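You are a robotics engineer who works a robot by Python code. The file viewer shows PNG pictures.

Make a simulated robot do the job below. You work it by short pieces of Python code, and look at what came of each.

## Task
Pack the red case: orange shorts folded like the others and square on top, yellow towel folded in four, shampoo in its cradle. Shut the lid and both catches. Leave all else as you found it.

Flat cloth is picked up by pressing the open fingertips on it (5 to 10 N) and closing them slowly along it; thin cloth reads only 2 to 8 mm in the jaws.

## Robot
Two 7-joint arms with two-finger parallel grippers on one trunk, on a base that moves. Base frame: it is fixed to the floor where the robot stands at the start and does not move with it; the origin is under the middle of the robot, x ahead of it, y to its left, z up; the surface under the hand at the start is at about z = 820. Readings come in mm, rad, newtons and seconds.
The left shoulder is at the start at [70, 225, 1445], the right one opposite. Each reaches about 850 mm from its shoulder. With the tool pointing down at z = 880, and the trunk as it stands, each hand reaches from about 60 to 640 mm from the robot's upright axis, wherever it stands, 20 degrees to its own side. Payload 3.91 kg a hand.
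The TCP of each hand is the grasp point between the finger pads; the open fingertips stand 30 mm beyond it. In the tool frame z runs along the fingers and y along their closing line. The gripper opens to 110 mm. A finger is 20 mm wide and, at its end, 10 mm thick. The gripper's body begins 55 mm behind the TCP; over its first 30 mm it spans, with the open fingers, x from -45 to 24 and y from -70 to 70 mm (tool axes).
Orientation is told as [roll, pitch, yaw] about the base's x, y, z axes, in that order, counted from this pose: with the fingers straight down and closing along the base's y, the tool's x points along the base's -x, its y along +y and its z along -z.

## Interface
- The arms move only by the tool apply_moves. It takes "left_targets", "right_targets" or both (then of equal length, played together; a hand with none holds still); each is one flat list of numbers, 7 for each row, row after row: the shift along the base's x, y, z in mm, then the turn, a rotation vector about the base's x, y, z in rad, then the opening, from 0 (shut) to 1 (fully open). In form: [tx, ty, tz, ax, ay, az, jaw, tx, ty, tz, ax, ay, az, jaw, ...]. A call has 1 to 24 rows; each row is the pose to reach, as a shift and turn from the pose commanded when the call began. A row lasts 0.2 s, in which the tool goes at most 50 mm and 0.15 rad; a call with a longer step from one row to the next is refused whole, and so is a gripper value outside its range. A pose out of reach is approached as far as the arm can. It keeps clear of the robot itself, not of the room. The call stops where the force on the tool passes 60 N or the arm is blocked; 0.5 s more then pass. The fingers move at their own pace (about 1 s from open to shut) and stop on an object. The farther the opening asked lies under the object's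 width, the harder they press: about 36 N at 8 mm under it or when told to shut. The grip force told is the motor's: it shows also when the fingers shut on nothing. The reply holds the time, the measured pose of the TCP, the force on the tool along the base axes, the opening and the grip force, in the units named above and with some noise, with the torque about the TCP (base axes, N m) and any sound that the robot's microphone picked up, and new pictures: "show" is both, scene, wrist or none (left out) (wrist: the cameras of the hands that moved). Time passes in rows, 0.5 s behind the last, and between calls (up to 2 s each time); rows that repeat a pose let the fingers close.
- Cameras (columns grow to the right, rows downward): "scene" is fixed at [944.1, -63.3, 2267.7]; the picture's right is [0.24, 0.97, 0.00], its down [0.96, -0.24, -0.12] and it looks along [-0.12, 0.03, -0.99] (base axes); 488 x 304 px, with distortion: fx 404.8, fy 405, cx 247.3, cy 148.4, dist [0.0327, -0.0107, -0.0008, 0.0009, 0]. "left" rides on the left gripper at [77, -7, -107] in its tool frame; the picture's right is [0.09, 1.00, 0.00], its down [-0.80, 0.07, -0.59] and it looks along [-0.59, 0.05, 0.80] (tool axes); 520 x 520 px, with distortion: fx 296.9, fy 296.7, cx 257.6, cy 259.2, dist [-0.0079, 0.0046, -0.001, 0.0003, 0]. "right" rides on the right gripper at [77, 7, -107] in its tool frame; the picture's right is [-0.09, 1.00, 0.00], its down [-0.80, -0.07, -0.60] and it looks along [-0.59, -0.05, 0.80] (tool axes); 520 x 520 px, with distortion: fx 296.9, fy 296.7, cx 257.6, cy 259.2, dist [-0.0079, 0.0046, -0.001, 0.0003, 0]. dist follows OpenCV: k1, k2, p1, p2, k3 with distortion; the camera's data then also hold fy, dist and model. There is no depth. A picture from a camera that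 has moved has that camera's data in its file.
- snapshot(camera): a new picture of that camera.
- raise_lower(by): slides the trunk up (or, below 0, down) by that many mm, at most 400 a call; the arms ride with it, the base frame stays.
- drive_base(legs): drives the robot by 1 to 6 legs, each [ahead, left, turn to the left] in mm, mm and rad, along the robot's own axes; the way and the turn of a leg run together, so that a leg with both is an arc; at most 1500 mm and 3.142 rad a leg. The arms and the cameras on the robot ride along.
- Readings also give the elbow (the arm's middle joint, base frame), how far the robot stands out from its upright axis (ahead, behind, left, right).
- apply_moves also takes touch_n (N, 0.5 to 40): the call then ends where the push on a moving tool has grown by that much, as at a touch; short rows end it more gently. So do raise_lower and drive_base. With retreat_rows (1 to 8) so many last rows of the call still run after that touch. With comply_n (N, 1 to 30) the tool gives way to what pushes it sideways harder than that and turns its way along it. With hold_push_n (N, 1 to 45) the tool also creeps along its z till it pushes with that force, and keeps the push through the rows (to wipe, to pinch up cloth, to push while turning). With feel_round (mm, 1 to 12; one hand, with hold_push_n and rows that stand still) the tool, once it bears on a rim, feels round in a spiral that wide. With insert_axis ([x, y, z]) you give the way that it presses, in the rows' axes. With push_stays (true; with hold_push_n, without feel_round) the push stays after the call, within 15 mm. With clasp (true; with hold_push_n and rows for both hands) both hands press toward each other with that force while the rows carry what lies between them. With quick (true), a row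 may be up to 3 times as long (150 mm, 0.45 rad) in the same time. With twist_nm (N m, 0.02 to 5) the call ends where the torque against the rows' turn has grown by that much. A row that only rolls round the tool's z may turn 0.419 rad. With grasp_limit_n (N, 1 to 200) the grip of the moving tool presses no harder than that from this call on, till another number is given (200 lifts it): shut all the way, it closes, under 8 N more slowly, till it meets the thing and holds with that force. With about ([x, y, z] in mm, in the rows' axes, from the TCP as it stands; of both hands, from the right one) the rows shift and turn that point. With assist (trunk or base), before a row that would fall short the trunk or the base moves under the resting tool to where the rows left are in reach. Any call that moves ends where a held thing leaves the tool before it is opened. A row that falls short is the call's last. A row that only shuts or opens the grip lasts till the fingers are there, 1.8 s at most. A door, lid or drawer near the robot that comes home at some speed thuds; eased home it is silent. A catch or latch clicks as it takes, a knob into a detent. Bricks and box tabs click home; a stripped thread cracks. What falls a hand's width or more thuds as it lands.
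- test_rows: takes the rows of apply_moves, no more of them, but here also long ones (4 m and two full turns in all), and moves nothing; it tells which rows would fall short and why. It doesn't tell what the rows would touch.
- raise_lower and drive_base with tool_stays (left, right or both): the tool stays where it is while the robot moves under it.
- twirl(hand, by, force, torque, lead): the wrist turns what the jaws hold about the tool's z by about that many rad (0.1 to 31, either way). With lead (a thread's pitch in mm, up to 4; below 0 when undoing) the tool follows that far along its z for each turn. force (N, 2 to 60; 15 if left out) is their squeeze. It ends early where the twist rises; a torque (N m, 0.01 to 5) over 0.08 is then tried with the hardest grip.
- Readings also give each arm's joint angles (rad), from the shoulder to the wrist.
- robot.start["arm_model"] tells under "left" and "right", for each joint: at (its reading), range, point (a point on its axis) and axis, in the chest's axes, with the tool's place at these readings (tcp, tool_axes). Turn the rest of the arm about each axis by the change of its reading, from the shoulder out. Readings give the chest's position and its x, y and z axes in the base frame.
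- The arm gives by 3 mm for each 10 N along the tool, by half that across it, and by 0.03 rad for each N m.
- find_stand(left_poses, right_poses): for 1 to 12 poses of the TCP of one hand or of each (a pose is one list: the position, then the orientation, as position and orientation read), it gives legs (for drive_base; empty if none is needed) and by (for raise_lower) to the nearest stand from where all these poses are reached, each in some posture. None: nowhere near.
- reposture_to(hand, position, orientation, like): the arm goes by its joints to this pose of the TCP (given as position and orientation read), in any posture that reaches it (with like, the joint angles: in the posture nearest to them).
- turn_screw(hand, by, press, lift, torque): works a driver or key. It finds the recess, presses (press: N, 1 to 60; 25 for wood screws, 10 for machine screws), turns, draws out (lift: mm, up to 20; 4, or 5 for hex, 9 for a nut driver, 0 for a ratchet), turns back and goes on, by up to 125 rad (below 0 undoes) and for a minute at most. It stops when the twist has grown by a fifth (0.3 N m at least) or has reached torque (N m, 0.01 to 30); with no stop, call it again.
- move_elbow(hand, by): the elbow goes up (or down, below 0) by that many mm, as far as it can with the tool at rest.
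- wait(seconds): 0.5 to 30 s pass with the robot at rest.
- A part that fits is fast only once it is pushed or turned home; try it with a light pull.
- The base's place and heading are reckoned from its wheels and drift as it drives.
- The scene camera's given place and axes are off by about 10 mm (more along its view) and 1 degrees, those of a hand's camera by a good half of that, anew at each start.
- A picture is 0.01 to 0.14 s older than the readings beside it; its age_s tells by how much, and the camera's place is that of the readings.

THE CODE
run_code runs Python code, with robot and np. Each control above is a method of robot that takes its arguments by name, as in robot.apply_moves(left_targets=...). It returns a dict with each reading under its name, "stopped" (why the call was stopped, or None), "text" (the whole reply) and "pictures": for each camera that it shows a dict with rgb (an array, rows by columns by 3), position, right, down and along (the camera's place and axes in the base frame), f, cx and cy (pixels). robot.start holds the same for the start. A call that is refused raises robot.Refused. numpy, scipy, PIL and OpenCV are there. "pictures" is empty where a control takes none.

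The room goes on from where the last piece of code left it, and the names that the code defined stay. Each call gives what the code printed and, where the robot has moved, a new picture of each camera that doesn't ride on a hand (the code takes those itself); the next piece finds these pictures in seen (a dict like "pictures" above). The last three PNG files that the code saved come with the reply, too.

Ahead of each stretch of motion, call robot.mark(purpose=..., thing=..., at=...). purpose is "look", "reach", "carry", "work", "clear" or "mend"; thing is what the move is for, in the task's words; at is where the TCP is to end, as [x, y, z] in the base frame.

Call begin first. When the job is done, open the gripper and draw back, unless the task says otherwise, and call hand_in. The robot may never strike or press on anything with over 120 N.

Request:
begin()

```text
The code runs in /workdir/runs/start0.
time: 0.0
left_position: [519.2, 293.9, 992.7]
left_orientation: [0.0, 0.002, 0.002]
left_contact_force: [0.0, 0.0, 0.0]
left_torque: [0.0, 0.0, 0.0]
left_opening: 110.1
left_finger_force: 0.1
left_joint angles: [0.318, 0.0, 0.36, 1.372, -0.852, -1.717, 0.504]
left_elbow: [181.0, 232.0, 1166.0]
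right_position: [519.3, -182.9, 1019.6]
right_orientation: [0.0, 0.002, 0.0]
right_contact_force: [0.0, 0.0, 0.0]
right_torque: [0.0, 0.0, 0.0]
right_opening: 110.1
right_finger_force: 0.0
right_joint angles: [0.265, -0.098, 0.087, 1.501, -0.567, -1.789, 0.496]
right_elbow: [168.0, -198.0, 1162.0]
trunk travel left (down, up): [-940.0, 0.0]
robot x, y, heading: [-1.4, -5.2, 0.0]
stands out: [570.0, 260.0, 380.0, 280.0]
chest position: [5.6, 0.6, 1444.8]
chest axes: [[1.0, 0.0, -0.0039], [0.0, 1.0, -0.0004], [0.0039, 0.0004, 1.0]]
at 0 s; pictures: scene
```

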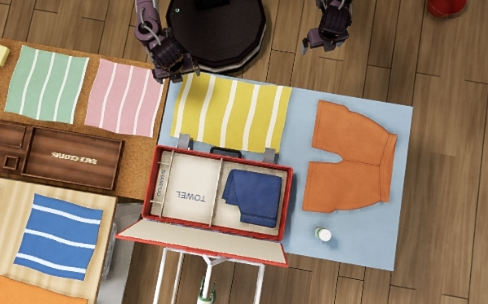

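```python
from PIL import Image
import cv2, json
print(robot.start.keys())
for k,v in robot.start.items():
    if k not in('pictures','text','arm_model'): print(k,v)
print(robot.start['arm_model'])
print({k:{a:(b if a!='rgb' else b.shape) for a,b in v.items()} for k,v in robot.start['pictures'].items()})
P={}
for c in ['scene','left','right']:
    r=robot.snapshot(camera=c)
    P[c]=r['pictures'][c]
    print({a:(b if a!='rgb' else b.shape) for a,b in P[c].items()})
def save(p,name,s=1,box=None):
    im=Image.fromarray(p['rgb'] if isinstance(p,dict) else p)
    if box: im=im.crop(box)
    im=im.resize((int(im.width*s),int(im.height*s)),Image.BICUBIC); im.save(name)
save(P['scene'],'s.png',3); save(P['left'],'l.png',2); save(P['right'],'r.png',2)
```

```text
dict_keys(['stopped', 'text', 'time', 'left_position', 'left_orientation', 'left_contact_force', 'left_torque', 'left_opening', 'left_finger_force', 'left_joint angles', 'left_elbow', 'right_position', 'right_orientation', 'right_contact_force', 'right_torque', 'right_opening', 'right_finger_force', 'right_joint angles', 'right_elbow', 'trunk travel left (down, up)', 'robot x, y, heading', 'stands out', 'chest position', 'chest axes', 'pictures', 'arm_model'])
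stopped None
time 0.0
left_position [519.2, 293.9, 992.7]
left_orientation [0.0, 0.002, 0.002]
left_contact_force [0.0, 0.0, 0.0]
left_torque [0.0, 0.0, 0.0]
left_opening 110.1
left_finger_force 0.1
left_joint angles [0.318, 0.0, 0.36, 1.372, -0.852, -1.717, 0.504]
left_elbow [181.0, 232.0, 1166.0]
right_position [519.3, -182.9, 1019.6]
right_orientation [0.0, 0.002, 0.0]
right_contact_force [0.0, 0.0, 0.0]
right_torque [0.0, 0.0, 0.0]
right_opening 110.1
right_finger_force 0.0
right_joint angles [0.265, -0.098, 0.087, 1.501, -0.567, -1.789, 0.496]
right_elbow [168.0, -198.0, 1162.0]
trunk travel left (down, up) [-940.0, 0.0]
robot x, y, heading [-1.4, -5.2, 0.0]
stands out [570.0, 260.0, 380.0, 280.0]
chest position [5.6, 0.6, 1444.8]
chest axes [[1.0, 0.0, -0.0039], [0.0, 1.0, -0.0004], [0.0039, 0.0004, 1.0]]
{'left': {'at': [0.31713, 0.0, 0.36041, 1.37148, -0.8512, -1.71653, 0.5037], 'range': [[-1.15192, 2.96706], [-0.40143, 2.56563], [-2.56563, 2.56563], [0.03491, 2.51327], [-1.46608, 1.46608], [-2.00713, 2.00713], [-3.00197, 3.00197]], 'point': [[64.4, 154.4, 0.5], [64.4, 224.4, 0.5], [92.8, 224.4, -84.9], [176.9, 231.5, -278.2], [445.4, 328.6, -269.0], [510.4, 293.0, -257.7], [510.7, 293.0, -312.7]], 'axis': [[0.0, -1.0, -0.0004], [0.9489, -0.0001, 0.3156], [-0.3156, -0.0003, 0.9489], [0.3346, -0.9358, 0.111], [-0.1335, 0.0695, 0.9886], [-0.481, -0.8767, -0.0033], [-0.0062, -0.0004, 1.0]], 'slides': [False, False, False, False, False, False, False], 'tcp': [511.5, 293.0, -447.7], 'tool_axes': [[-1.0, -0.002, -0.0062], [-0.002, 1.0, 0.0004], [0.0062, 0.0004, -1.0]]}, 'right': {'at': [0.26512, -0.09739, 0.08727, 1.50133, -0.56706, -1.78914, 0.49655], 'range': [[-1.15192, 2.96706], [-0.40143, 2.56563], [-2.56563, 2.56563], [0.03491, 2.51327], [-1.46608, 1.46608], [-2.00713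, 2.00713], [-3.00197, 3.00197]], 'point': [[64.4, -155.6, 0.4], [64.4, -225.6, 0.4], [88.2, -216.8, -86.0], [163.0, -198.0, -282.3], [445.9, -218.7, -247.9], [510.1, -183.8, -231.2], [510.5, -183.8, -286.2]], 'axis': [[0.0, -1.0, -0.0004], [-0.964, 0.0001, -0.2658], [0.2645, 0.0977, -0.9594], [-0.0582, -0.9914, -0.117], [0.1971, 0.1035, -0.9749], [0.4766, -0.8791, 0.0031], [0.0068, 0.0002, -1.0]], 'slides': [False, False, False, False, False, False, False], 'tcp': [511.4, -183.8, -421.2], 'tool_axes': [[-1.0, -0.0003, -0.0068], [-0.0003, 1.0, 0.0002], [0.0068, 0.0002, -1.0]]}}
{'scene': {'position': array([ 944.1,  -63.3, 2267.7]), 'right': array([0.2386, 0.9711, 0.    ]), 'down': array([ 0.964 , -0.2368, -0.1209]), 'along': array([-0.1174,  0.0288, -0.9927]), 'f': 404.8, 'cx': 247.3, 'cy': 148.4, 'fy': 405.0, 'dist': array([ 0.0327, -0.0107, -0.0008,  0.0009,  0.    ]), 'model': 'radial', 'age_s': 0.081, 'rgb': (304, 488, 3)}, 'right': {'position': array([ 442. , -175.7, 1125.7]), 'right': array([0.0869, 0.9962, 0.0011]), 'down': array([ 0.8016, -0.0706,  0.5936]), 'along': array([ 0.5915, -0.0507, -0.8047]), 'f': 296.9, 'cx': 257.6, 'cy': 259.2, 'fy': 296.7, 'dist': array([-0.0079,  0.0046, -0.001 ,  0.0003,  0.    ]), 'model': 'radial', 'age_s': 0.033, 'rgb': (520, 520, 3)}, 'left': {'position': array([ 442.7,  287.1, 1099. ]), 'right': array([-0.0906,  0.9958,  0.0012]), 'down': array([0.8017, 0.0722, 0.5934]), 'along': array([ 0.5908,  0.0547, -0.805 ]), 'f': 296.9, 'cx': 257.6, 'cy': 259.2, 'fy': 296.7, 'dist': array([-0.0079,  0.0046, -0.001 ,  0.0003,  0.    ]), 'model': 'radial', 'age_s': 0.023, 'rgb': (520, 520, 3)}}
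{'position': array([ 944.1,  -63.3, 2267.7]), 'right': array([0.2386, 0.9711, 0.    ]), 'down': array([ 0.964 , -0.2368, -0.1209]), 'along': array([-0.1174,  0.0288, -0.9927]), 'f': 404.8, 'cx': 247.3, 'cy': 148.4, 'fy': 405.0, 'dist': array([ 0.0327, -0.0107, -0.0008,  0.0009,  0.    ]), 'model': 'radial', 'age_s': 0.081, 'rgb': (304, 488, 3)}
{'position': array([ 442.7,  287.1, 1099. ]), 'right': array([-0.0906,  0.9958,  0.0012]), 'down': array([0.8017, 0.0722, 0.5934]), 'along': array([ 0.5908,  0.0547, -0.805 ]), 'f': 296.9, 'cx': 257.6, 'cy': 259.2, 'fy': 296.7, 'dist': array([-0.0079,  0.0046, -0.001 ,  0.0003,  0.    ]), 'model': 'radial', 'age_s': 0.023, 'rgb': (520, 520, 3)}
{'position': array([ 442. , -175.7, 1125.7]), 'right': array([0.0869, 0.9962, 0.0011]), 'down': array([ 0.8016, -0.0706,  0.5936]), 'along': array([ 0.5915, -0.0507, -0.8047]), 'f': 296.9, 'cx': 257.6, 'cy': 259.2, 'fy': 296.7, 'dist': array([-0.0079,  0.0046, -0.001 ,  0.0003,  0.    ]), 'model': 'radial', 'age_s': 0.033, 'rgb': (520, 520, 3)}
at 0 s; pictures: s.png, l.png, r.png
```

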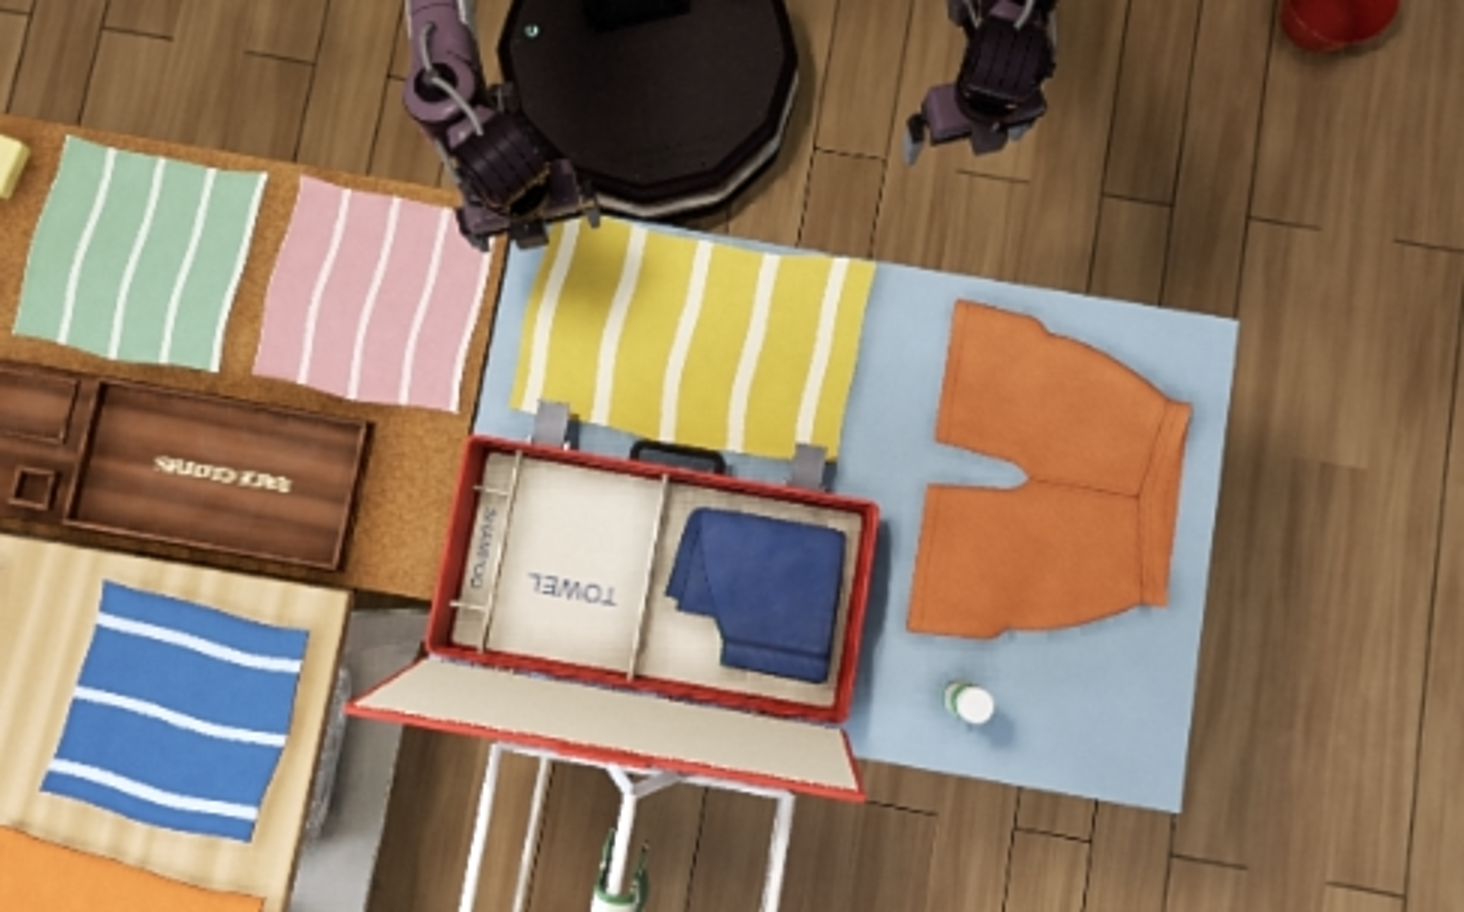

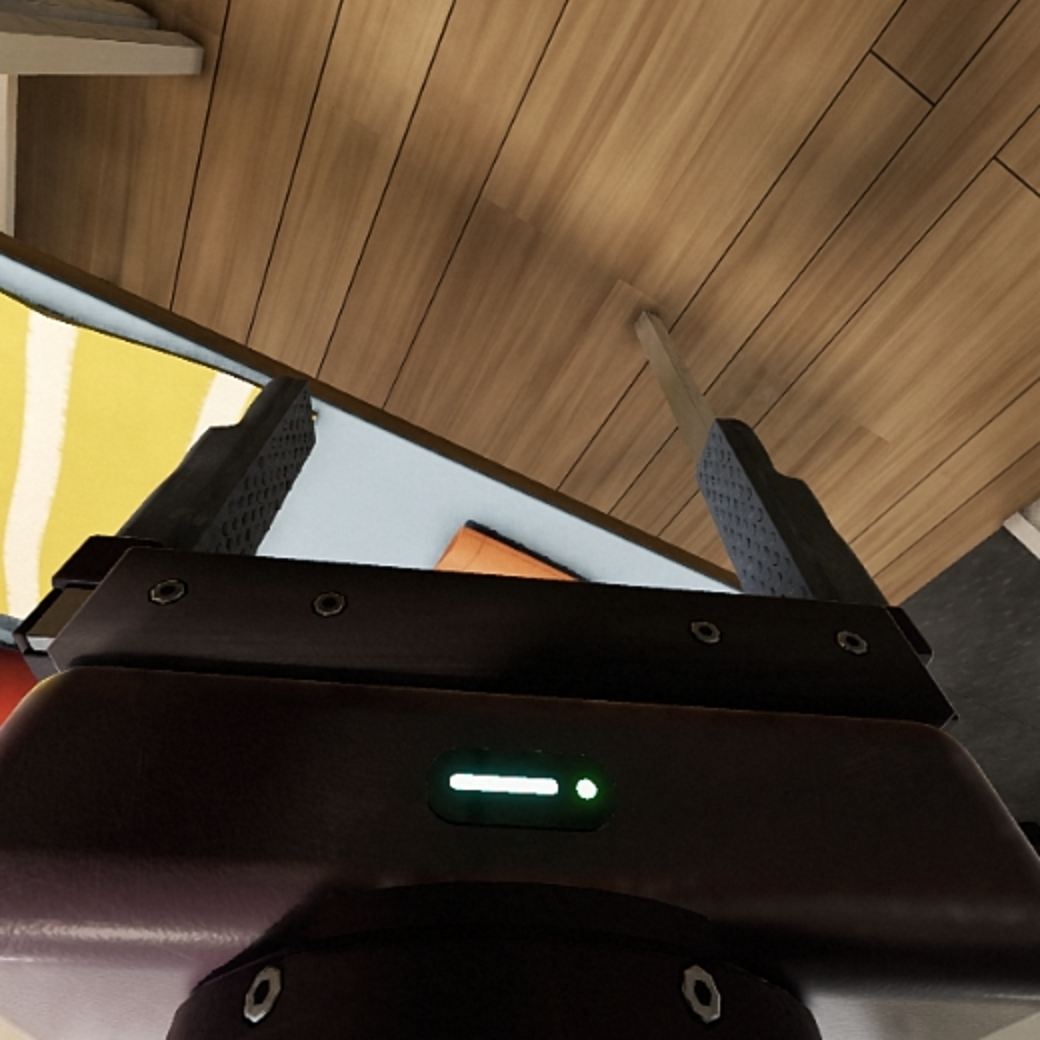

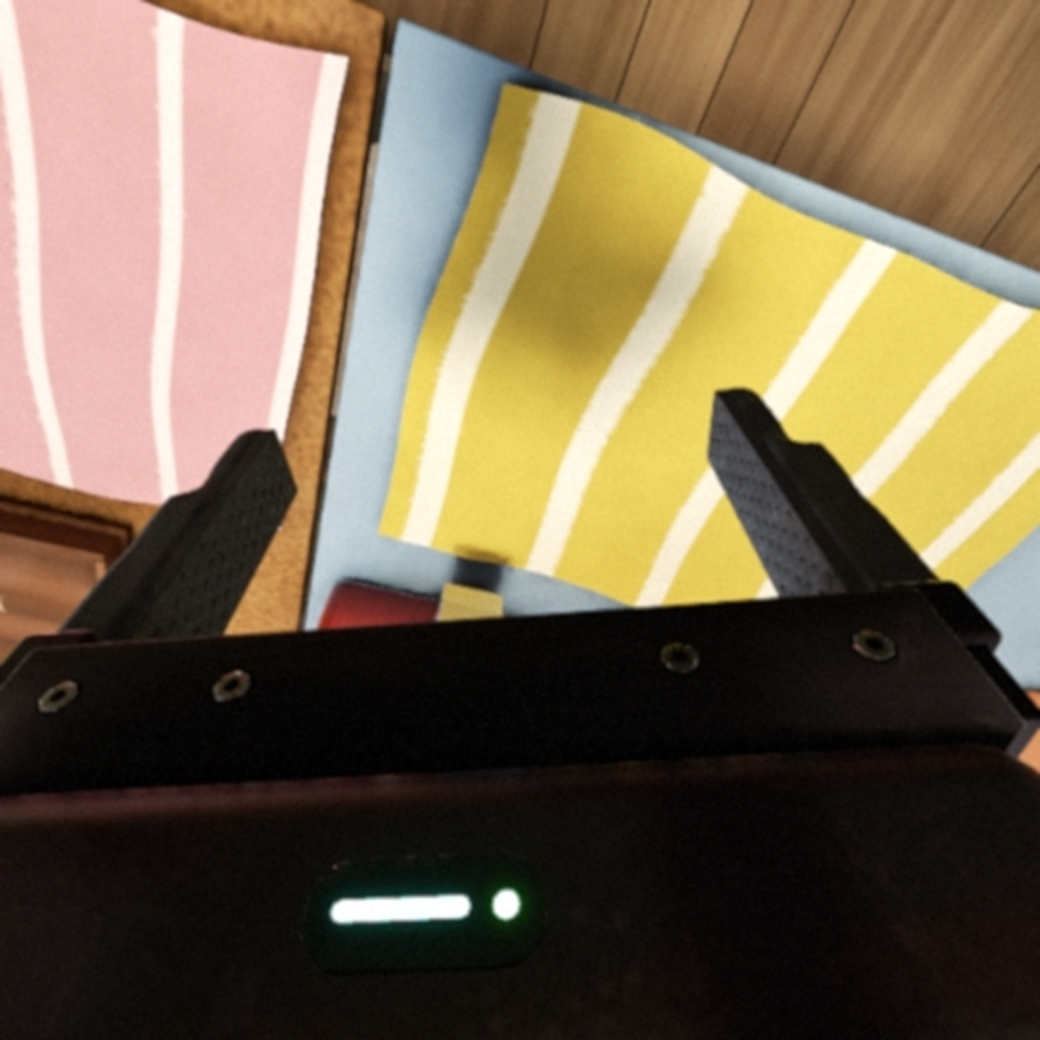

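```python
from scipy.spatial.transform import Rotation as Rot
np.set_printoptions(precision=1,suppress=True,linewidth=160)
def Kmat(p): return np.array([[p['f'],0,p['cx']],[0,p['fy'],p['cy']],[0,0,1.]])
def Rc(p): return np.array([p['right'],p['down'],p['along']])
def ray(p,uv):
    uv=np.array(uv,float).reshape(-1,1,2)
    n=cv2.undistortPoints(uv,Kmat(p),np.array(p['dist'])).reshape(-1,2)
    d=np.c_[n,np.ones(len(n))]@Rc(p)
    return d/np.linalg.norm(d,axis=1)[:,None]
def bp(p,uv,z):
    d=ray(p,uv); o=np.array(p['position'])
    t=(z-o[2])/d[:,2]
    X=o+d*t[:,None]
    return X[0] if np.ndim(uv)==1 else X
def proj(p,X):
    X=np.array(X,float); one=X.ndim==1
    c=(X.reshape(-1,3)-p['position'])@Rc(p).T
    uv,_=cv2.projectPoints(c,np.zeros(3),np.zeros(3),Kmat(p),np.array(p['dist']))
    uv=uv.reshape(-1,2)
    return uv[0] if one else uv
def tri(obs):
    A=np.zeros((3,3));b=np.zeros(3)
    for p,uv in obs:
        d=ray(p,uv)[0];M=np.eye(3)-np.outer(d,d);A+=M;b+=M@p['position']
    X=np.linalg.solve(A,b)
    return X,[np.round(proj(p,X)-uv,1) for p,uv in obs]
def snap(c,n=1):
    ps=[robot.snapshot(camera=c)['pictures'][c] for _ in range(n)]
    p=dict(ps[-1]); p['rgb']=np.mean([q['rgb'] for q in ps],0).round().astype(np.uint8); return p
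S0=snap('scene',6)
save(S0,'a.png',6,(130,120,310,280)); save(S0,'b.png',6,(280,80,430,280))
def s3(u,v): return [(u+.5)/3-.5,(v+.5)/3-.5]
def s2(u,v): return [(u+.5)/2-.5,(v+.5)/2-.5]
print(tri([(S0,s3(512,405)),(P['right'],s2(380,533))]))
print(tri([(S0,s3(957,298)),(P['left'],s2(466,525))]))
print(tri([(S0,s3(875,262)),(P['left'],s2(318,416))]))
for n,uv in dict(t1=(512,405),t2=(835,462),t3=(875,262),tb1=(1238,320),tb2=(1180,812),sh1=(957,298),sh2=(935,441),sh3=(927,485),sh4=(907,631),w1=(1191,404),w2=(1167,605),crotch=(1028,478),shampoo=(965,700)).items():
    print(n,bp(S0,s3(*uv),820))
```

```text
(array([ 660.4, -278.4,  833.3]), [array([-0.3,  0. ]), array([0.7, 0. ])])
(array([658. , 276.6, 815.1]), [array([0.1, 0. ]), array([-0.5, -0.2])])
(array([591.9, 193.4, 814.3]), [array([0.9, 0.3]), array([-3. , -1.9])])
t1 [ 658.  -279.6  820. ]
t2 [817.8  81.3 820. ]
t3 [591.4 189.4 820. ]
tb1 [766.7 596.1 820. ]
tb2 [1304.7  365.8  820. ]
sh1 [658.8 274.9 820. ]
sh2 [821.8 204.1 820. ]
sh3 [870.7 181.2 820. ]
sh4 [1031.8  114.   820. ]
w1 [851.8 512.8 820. ]
w2 [1074.8  418.2  820. ]
crotch [891.3 300.2 820. ]
shampoo [1124.8  159.3  820. ]
at 0 s; pictures: a.png, b.png
```

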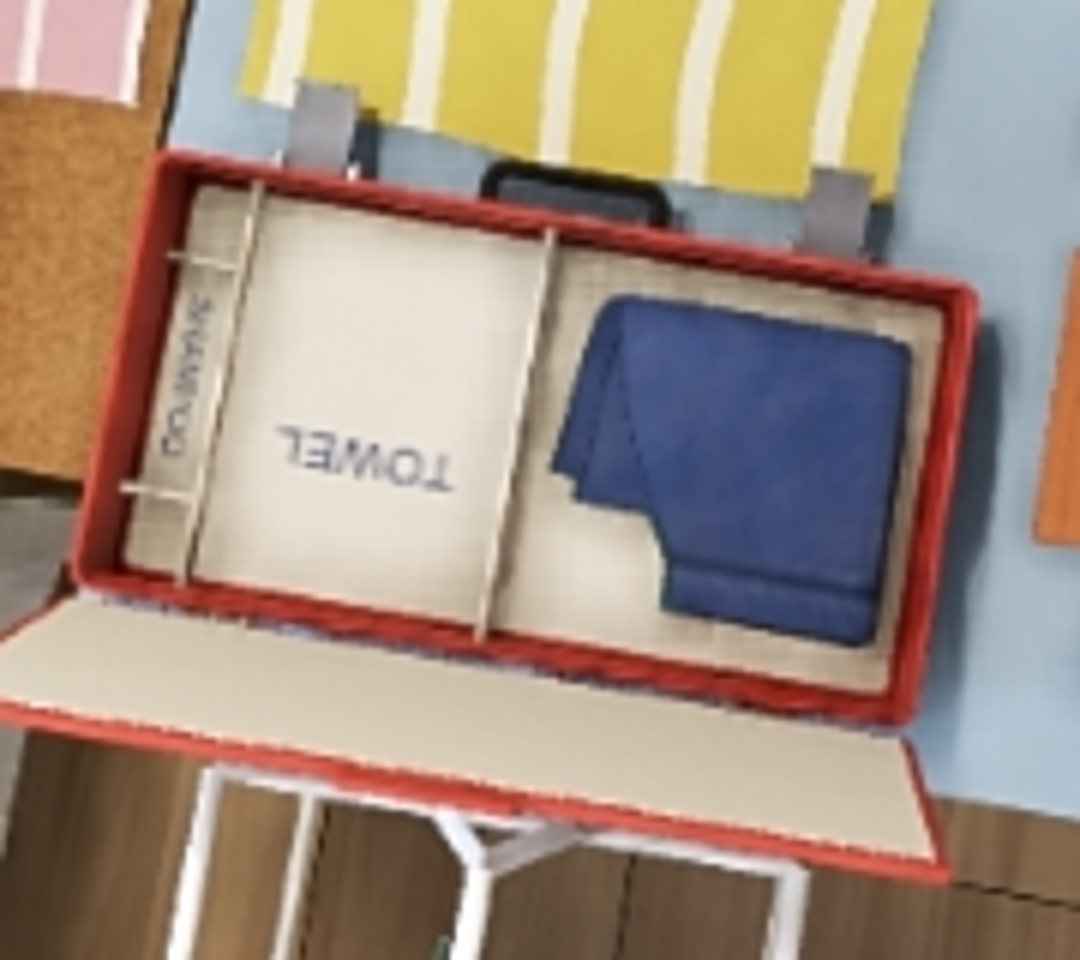

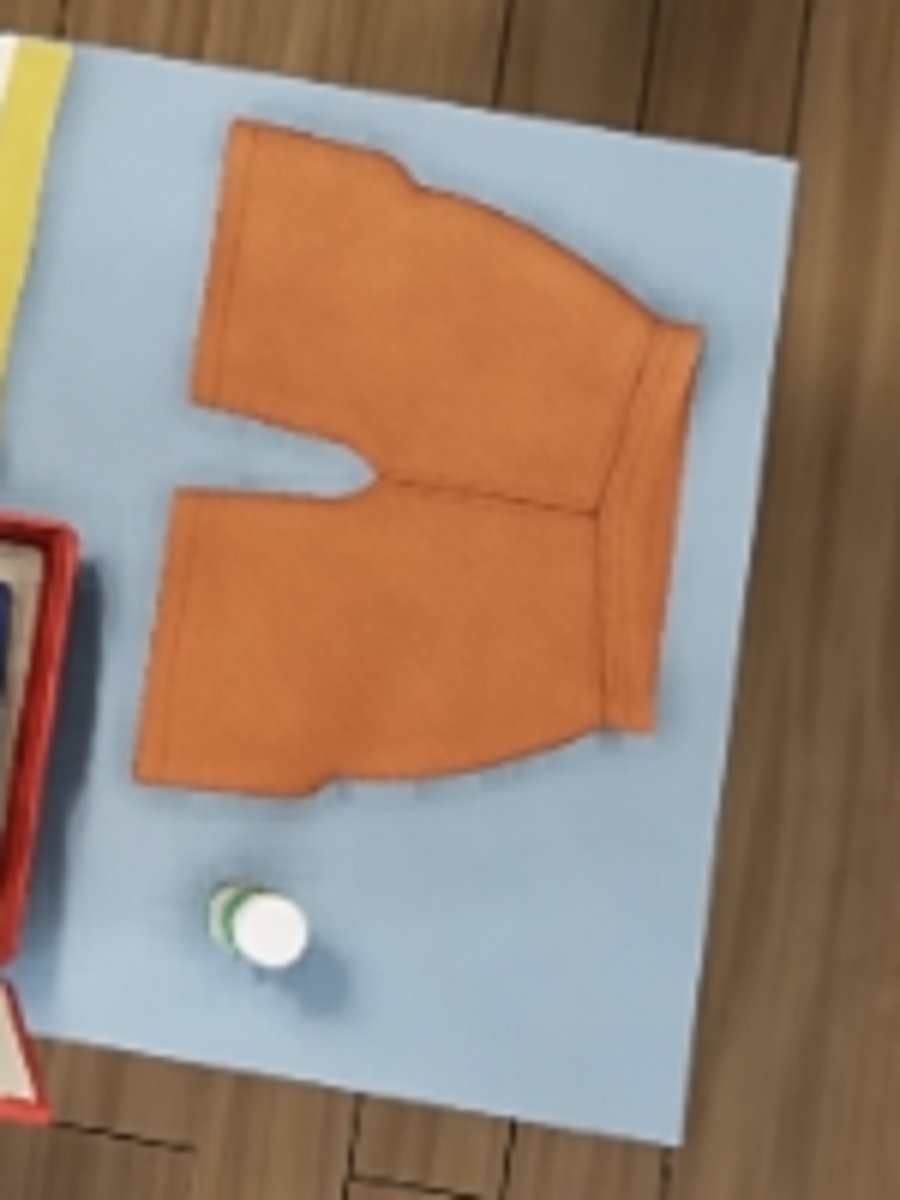

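```python
from PIL import ImageDraw
TH=np.radians(-23.2)
U=np.array([np.cos(TH),np.sin(TH),0]);V=np.array([-np.sin(TH),np.cos(TH),0]);Z=np.array([0,0,1.])
RT=np.array([U,V,Z]).T
def T2B(t): return np.array(t,float)@RT.T
def B2T(b): return np.array(b,float)@RT
def ortho(p,z,ur,vr,s=1.0,name='o.png',grid=50,pts=None,ret=False):
    # robot's view: u up, v to the left
    us=np.arange(ur[1],ur[0],-1/s);vs=np.arange(vr[1],vr[0],-1/s)
    vv,uu=np.meshgrid(vs,us)
    X=T2B(np.stack([uu,vv,np.full_like(uu,z)],-1).reshape(-1,3))
    c=(X-p['position'])@Rc(p).T
    x=c[:,0]/c[:,2];y=c[:,1]/c[:,2];r2=x*x+y*y;k1,k2,p1,p2,k3=p['dist']
    k=1+k1*r2+k2*r2*r2
    xd=x*k+2*p1*x*y+p2*(r2+2*x*x);yd=y*k+p1*(r2+2*y*y)+2*p2*x*y
    mx=(xd*p['f']+p['cx']);my=(yd*p['fy']+p['cy'])
    bad=(c[:,2]<=1)|(r2>3); mx[bad]=-9;my[bad]=-9
    im=cv2.remap(p['rgb'],mx.reshape(uu.shape).astype('f'),my.reshape(uu.shape).astype('f'),cv2.INTER_CUBIC)
    if ret: return im
    I=Image.fromarray(im);d=ImageDraw.Draw(I,'RGBA')
    if grid:
        for u in np.arange(np.ceil(ur[0]/grid)*grid,ur[1],grid):
            y=(ur[1]-u)*s;d.line([(0,y),(I.width,y)],fill=(0,0,0,60));d.text((2,y),str(int(u)),fill=(255,0,255,255))
        for v in np.arange(np.ceil(vr[0]/grid)*grid,vr[1],grid):
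            x=(vr[1]-v)*s;d.line([(x,0),(x,I.height)],fill=(0,0,0,60));d.text((x+2,2),str(int(v)),fill=(255,0,255,255))
    for q in (pts or []):
        x=(vr[1]-q[1])*s;y=(ur[1]-q[0])*s;d.ellipse([x-3,y-3,x+3,y+3],outline=(0,255,0,255))
    I.save(name)
ortho(S0,820,(400,1200),(-150,900),1.3,'o.png')
ortho(P['right'],820,(420,800),(-100,500),2,'or.png')
ortho(P['left'],820,(420,800),(150,750),2,'ol.png')
print(B2T([-1.4,-5.2,0]),B2T(robot.start['left_position']),B2T(robot.start['right_position']),B2T(S0['position']))
```

```text
[ 0.8 -5.3  0. ] [361.4 474.7 992.7] [ 549.4   36.5 1019.6] [ 892.7  313.7 2267.7]
at 0 s; pictures: o.png, or.png, ol.png
```

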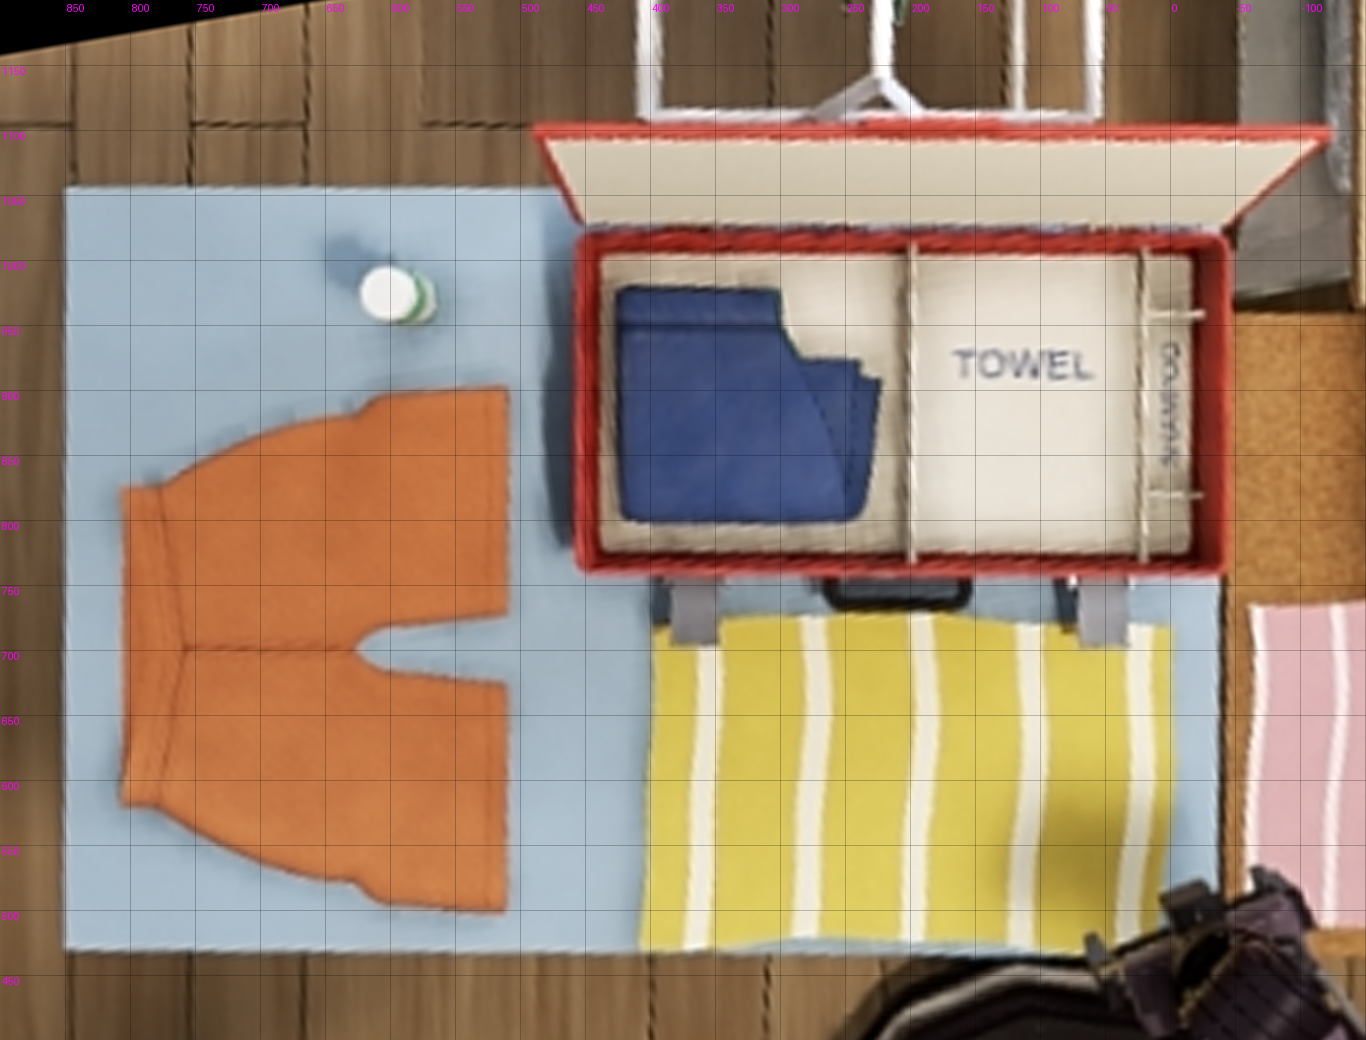

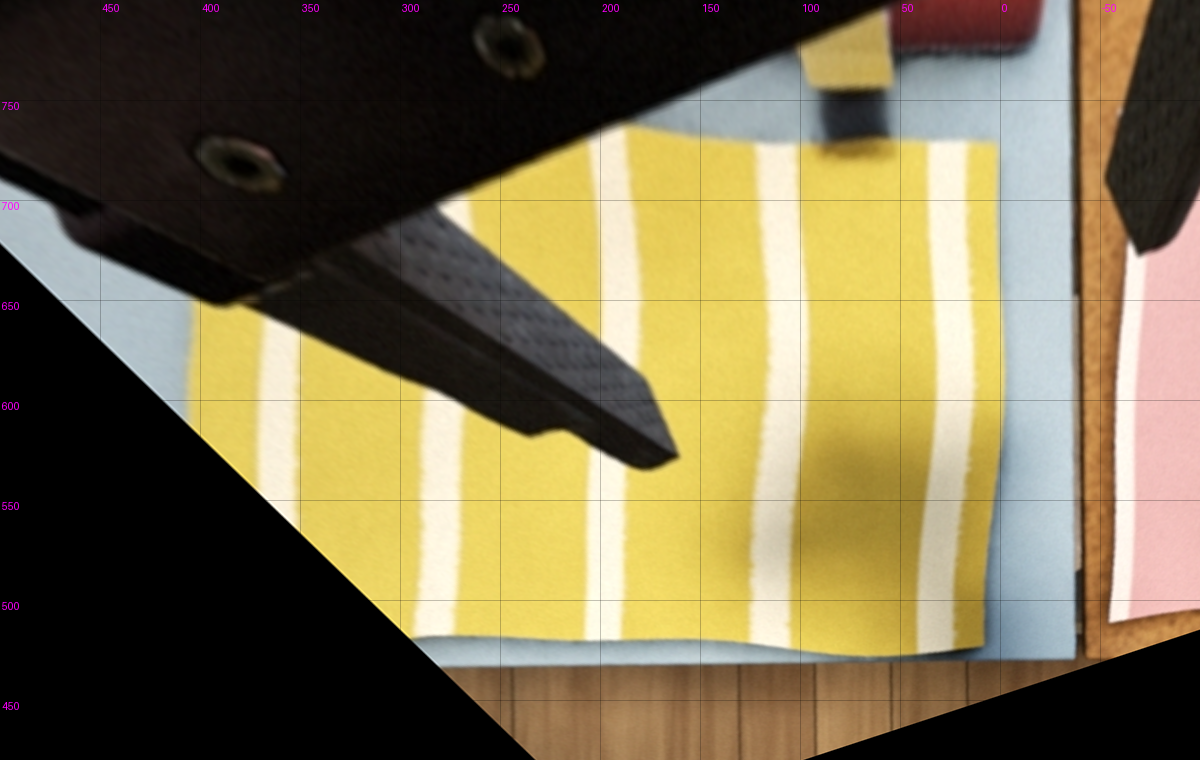

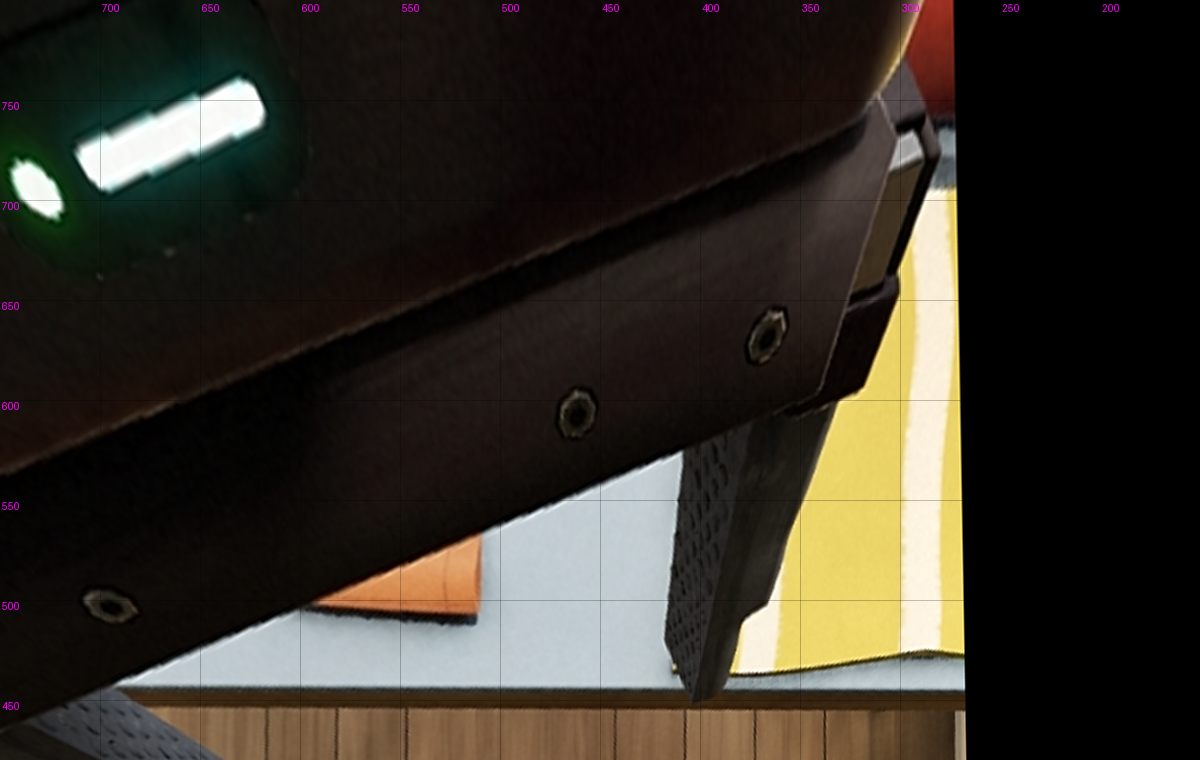

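```python
print('leg foot',B2T(bp(P['left'],s2(648,315),0)))
print('left-top things',B2T(bp(P['left'],s2(200,60),0)))
save(S0,'a.png',6,(120,0,370,110))
g=(np.clip((S0['rgb']/255.)**0.45,0,1)*255).astype(np.uint8); save(g,'b.png',6,(120,0,370,110))
for z in (150,250,350): print(z,[B2T(bp(S0,s3(*uv),z)) for uv in [(500,50),(797,60),(650,200)]])
print('bucket',B2T(bp(S0,s3(1340,25),0)))
import inspect
print([m for m in dir(robot) if not m.startswith('_')])
```

```text
leg foot [481.3 817.2   0. ]
left-top things [490.6  19.8   0. ]
150 [array([  -5.7, -283.5,  150. ]), array([-75.8, 252.9, 150. ]), array([225.9,  33.9, 150. ])]
250 [array([  36.7, -255.3,  250. ]), array([-30.1, 255.8, 250. ]), array([257.4,  47.1, 250. ])]
350 [array([  79.2, -227.1,  350. ]), array([ 15.6, 258.7, 350. ]), array([288.9,  60.3, 350. ])]
bucket [-379.9 1276.6    0. ]
['Refused', 'start']
at 0 s; pictures: a.png, b.png
```

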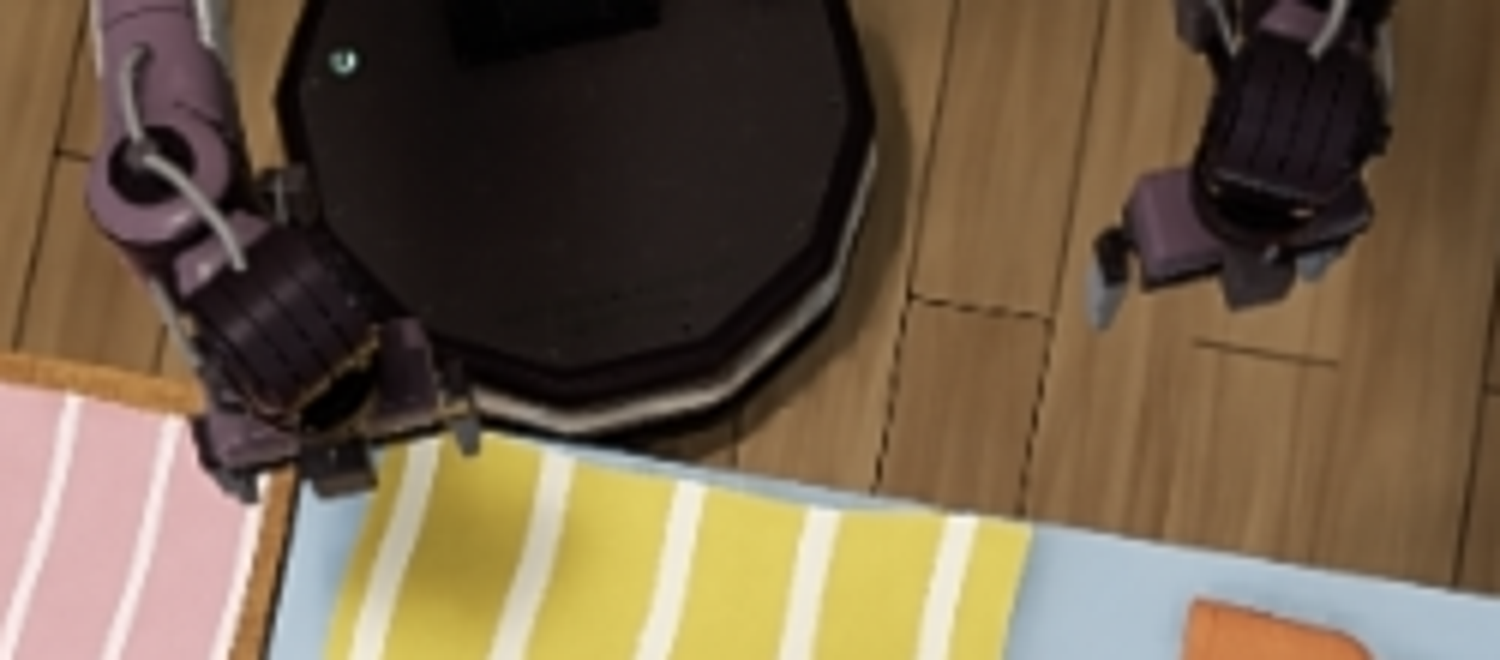

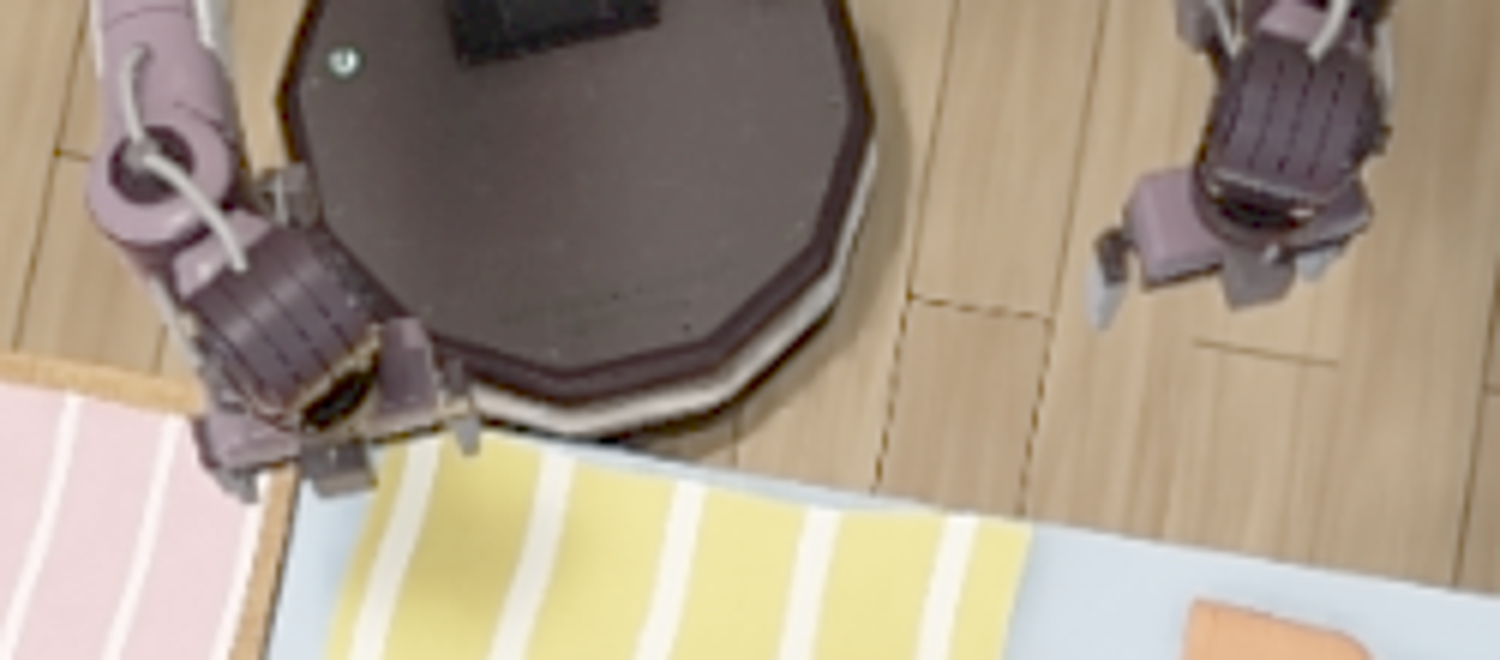

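```python
R0=np.diag([-1.,1,-1])
def o2R(o): return Rot.from_euler('xyz',o).as_matrix()@R0
def R2o(R): return Rot.from_matrix(R@R0).as_euler('xyz')
last=dict(robot.start)
def upd(r,show=True):
    global last
    last=r
    if show: rep(r)
    return r
def rep(r=None):
    r=r or last
    s='t=%.1f stopped=%s'%(r['time'],r['stopped'])
    for h in('left','right'):
        if h+'_position' in r:
            R=RT.T@o2R(r[h+'_orientation'])
            s+='\n %s T%s z%s y%s F%s open %.1f grip %.1f q%s'%(h,B2T(r[h+'_position']),np.round(R[:,2],2).tolist(),np.round(R[:,1],2).tolist(),B2T(r[h+'_contact_force']),r[h+'_opening'],r[h+'_finger_force'],np.round(r[h+'_joint angles'],2).tolist())
    b=r['robot x, y, heading']; s+='\n base T%s head %.1f chest z %.0f'%(B2T([b[0],b[1],0])[:2],np.degrees(b[2]-TH),r['chest position'][2])
    print(s)
    known=('time','left_','right_','trunk travel','robot x','stands out','chest ')
    for l in r['text'].split('\n'):
        if l and not l.startswith(known): print('  >',l)
def leg_to(u,v,head_deg=0):
    b=last['robot x, y, heading']; th=TH+np.radians(head_deg)-b[2]
    d=T2B([u,v,0])[:2]-np.array(b[:2]); a=-b[2]-th/2
    d=np.array([[np.cos(a),-np.sin(a)],[np.sin(a),np.cos(a)]])@d/np.sinc(th/2/np.pi)
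    return [float(d[0]),float(d[1]),float(th)]
leg=leg_to(185,430); print(leg)
robot.mark(purpose='reach',thing='orange shorts',at=T2B([705,250,1020]).tolist())
r=upd(robot.drive_base(legs=[leg]))
print(r['text'])
R1=snap('right',3);L1=snap('left',3)
save(R1,'r.png',2);save(L1,'l.png',2)
```

```text
[269.8504506734331, 392.0661793393989, -0.40491638646268446]
t=2.7 stopped=None
 left T[706.6 727.5 991.7] z[-0.0, -0.0, -1.0] y[-0.0, 1.0, -0.0] F[-0.5  0.7  0.6] open 110.1 grip 0.1 q[0.31, -0.0, 0.36, 1.38, -0.85, -1.72, 0.5]
 right T[ 707.5  250.7 1019.6] z[-0.0, -0.0, -1.0] y[-0.0, 1.0, -0.0] F[ 0.8  0.9 -1.1] open 110.1 grip 0.1 q[0.26, -0.1, 0.09, 1.51, -0.57, -1.79, 0.49]
 base T[188.2 435.8] head 0.1 chest z 1445
time: 2.7
left_position: [936.0, 390.3, 991.7]
left_orientation: [-0.002, 0.005, -0.401]
left_contact_force: [-0.2, 0.9, 0.6]
left_torque: [-0.11, 0.07, 0.06]
left_opening: 110.1
left_finger_force: 0.1
left_joint angles: [0.314, -0.005, 0.361, 1.379, -0.852, -1.723, 0.504]
left_elbow: [598.0, 465.0, 1165.0]
right_position: [749.0, -48.3, 1019.6]
right_orientation: [-0.003, 0.004, -0.403]
right_contact_force: [1.1, 0.5, -1.1]
right_torque: [-0.03, 0.1, 0.0]
right_opening: 110.1
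right_finger_force: 0.1
right_joint angles: [0.262, -0.099, 0.093, 1.508, -0.569, -1.792, 0.492]
right_elbow: [418.0, 77.0, 1162.0]
trunk travel left (down, up): [-940.0, 0.0]
robot x, y, heading: [344.6, 326.4, -0.404]
stands out: [570.0, 260.0, 380.0, 280.0]
chest position: [351.4, 323.6, 1444.8]
chest axes: [[0.9197, -0.3925, -0.006], [0.3925, 0.9198, -0.0028], [0.0066, 0.0002, 1.0]]
at 3 s; pictures: scene, r.png, l.png
```

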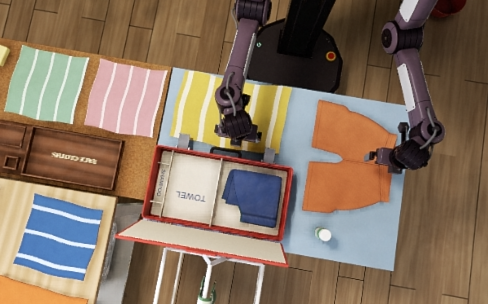

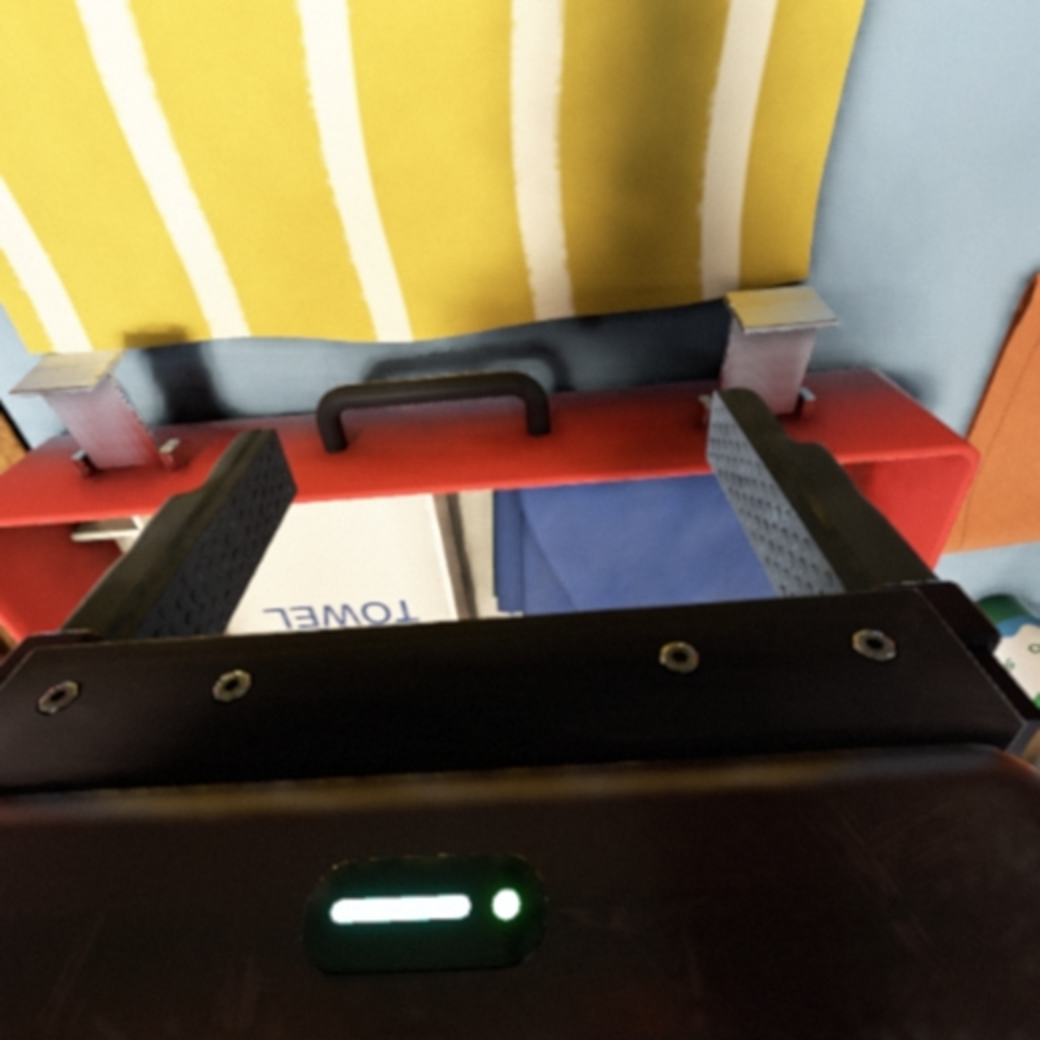

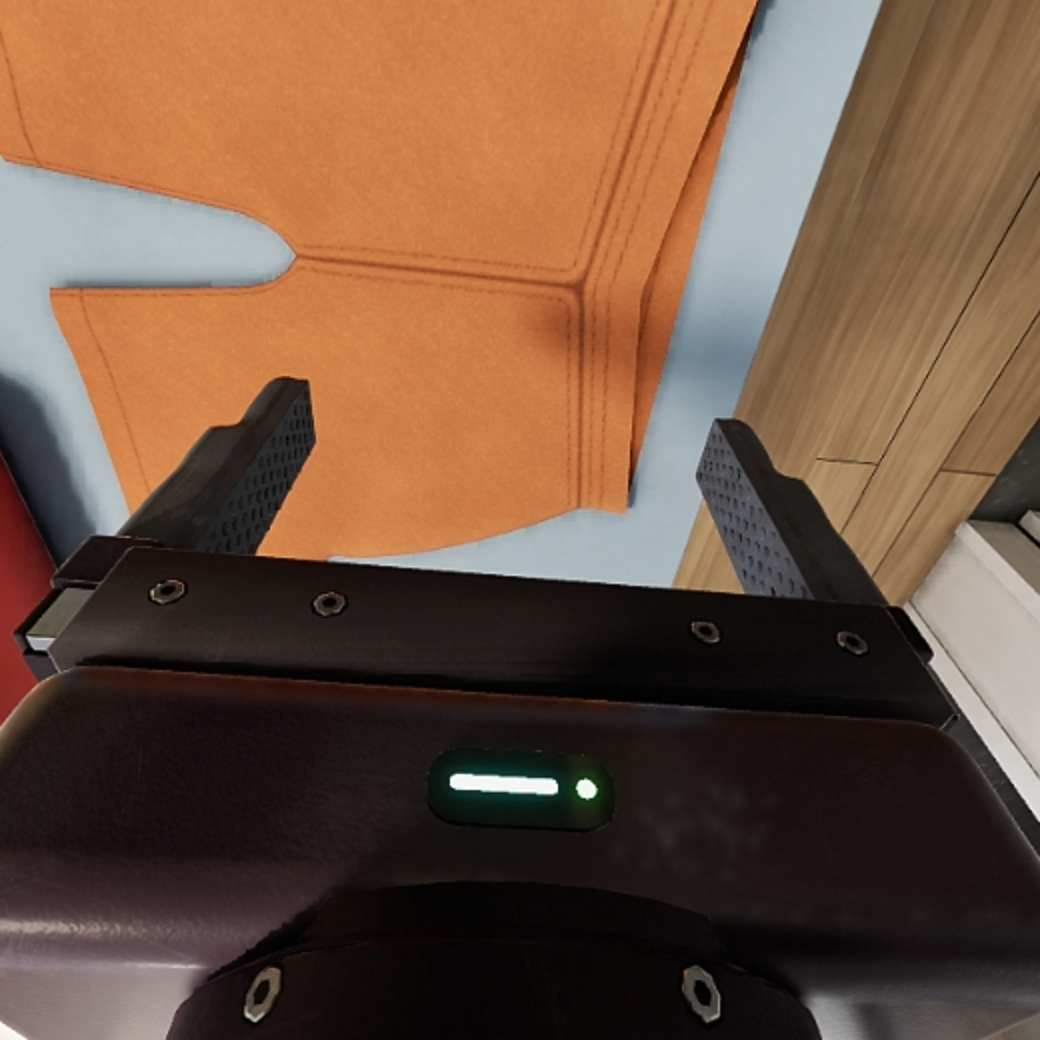

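```python
S1=snap('scene',4)
def zz(box,s): return lambda u,v:[box[0]+(u+.5)/s-.5,box[1]+(v+.5)/s-.5]
za=zz((130,120),6)
def triT(obs):
    X,e=tri(obs); return B2T(X),e
print('case top FL',triT([(S0,za(978,288)),(R1,s2(979,450))]))
print('case bottom FL',B2T(bp(R1,s2(880,370),820)))
print('catch L top corners',triT([(S0,za(872,172)),(R1,s2(838,323))]),triT([(S0,za(812,165)),(R1,s2(745,331))]))
print('catch R top corners',triT([(S0,za(358,90)),(R1,s2(92,388))]),triT([(S0,za(297,80)),(R1,s2(9,392))]))
print('towel far L',triT([(S0,za(893,202)),(R1,s2(808,280))]),'far R',triT([(S0,za(240,95)),(R1,s2(28,352))]))
zb=zz((280,80),6)
print('crotch',triT([(S0,zb(378,478)),(L1,s2(297,257))]))
print('waist far',triT([(S0,zb(655,733)),(L1,s2(628,513))]))
print('hem',triT([(S0,zb(176,489)),(L1,s2(50,289))]),triT([(S0,zb(191,401)),(L1,s2(4,160))]))
save(R1,'r.png',6,(330,120,450,240));save(R1,'r2.png',6,(0,150,120,270))
ortho(L1,826,(550,950),(480,880),2.5,'ol.png')
```

```text
case top FL (array([770.4, 445.6, 905. ]), [array([-0.7,  0.5]), array([ 3.8, -2.1])])
case bottom FL [771.2 442.6 820. ]
catch L top corners (array([713.7, 377.4, 895.7]), [array([-0.6,  0.4]), array([ 3.2, -2.3])]) (array([714.8, 342.9, 893.8]), [array([-0.7,  0.3]), array([ 3.2, -1.9])])
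catch R top corners (array([713.5,  83.2, 906.5]), [array([-0.2, -0.4]), array([2.1, 1.1])]) (array([713.2,  47.8, 904.9]), [array([-0.2, -0.4]), array([2.4, 1.3])])
towel far L (array([719.3, 396.6, 818.9]), [array([-0.5,  0.4]), array([ 2.1, -1.6])]) far R (array([718.9,   2.6, 834.6]), [array([-0.1, -0.3]), array([1.2, 0.8])])
crotch (array([701.1, 629.2, 815. ]), [array([-0.,  0.]), array([-0.,  0.])])
waist far (array([824.3, 806.4, 818.6]), [array([-0.7, -0.1]), array([1.8, 0.6])])
hem (array([726.9, 511.4, 811.8]), [array([-0., -0.]), array([0.1, 0.2])]) (array([673.8, 512.6, 813.7]), [array([0. , 0.2]), array([-0.8, -1. ])])
at 3 s; pictures: r.png, r2.png, ol.png
```

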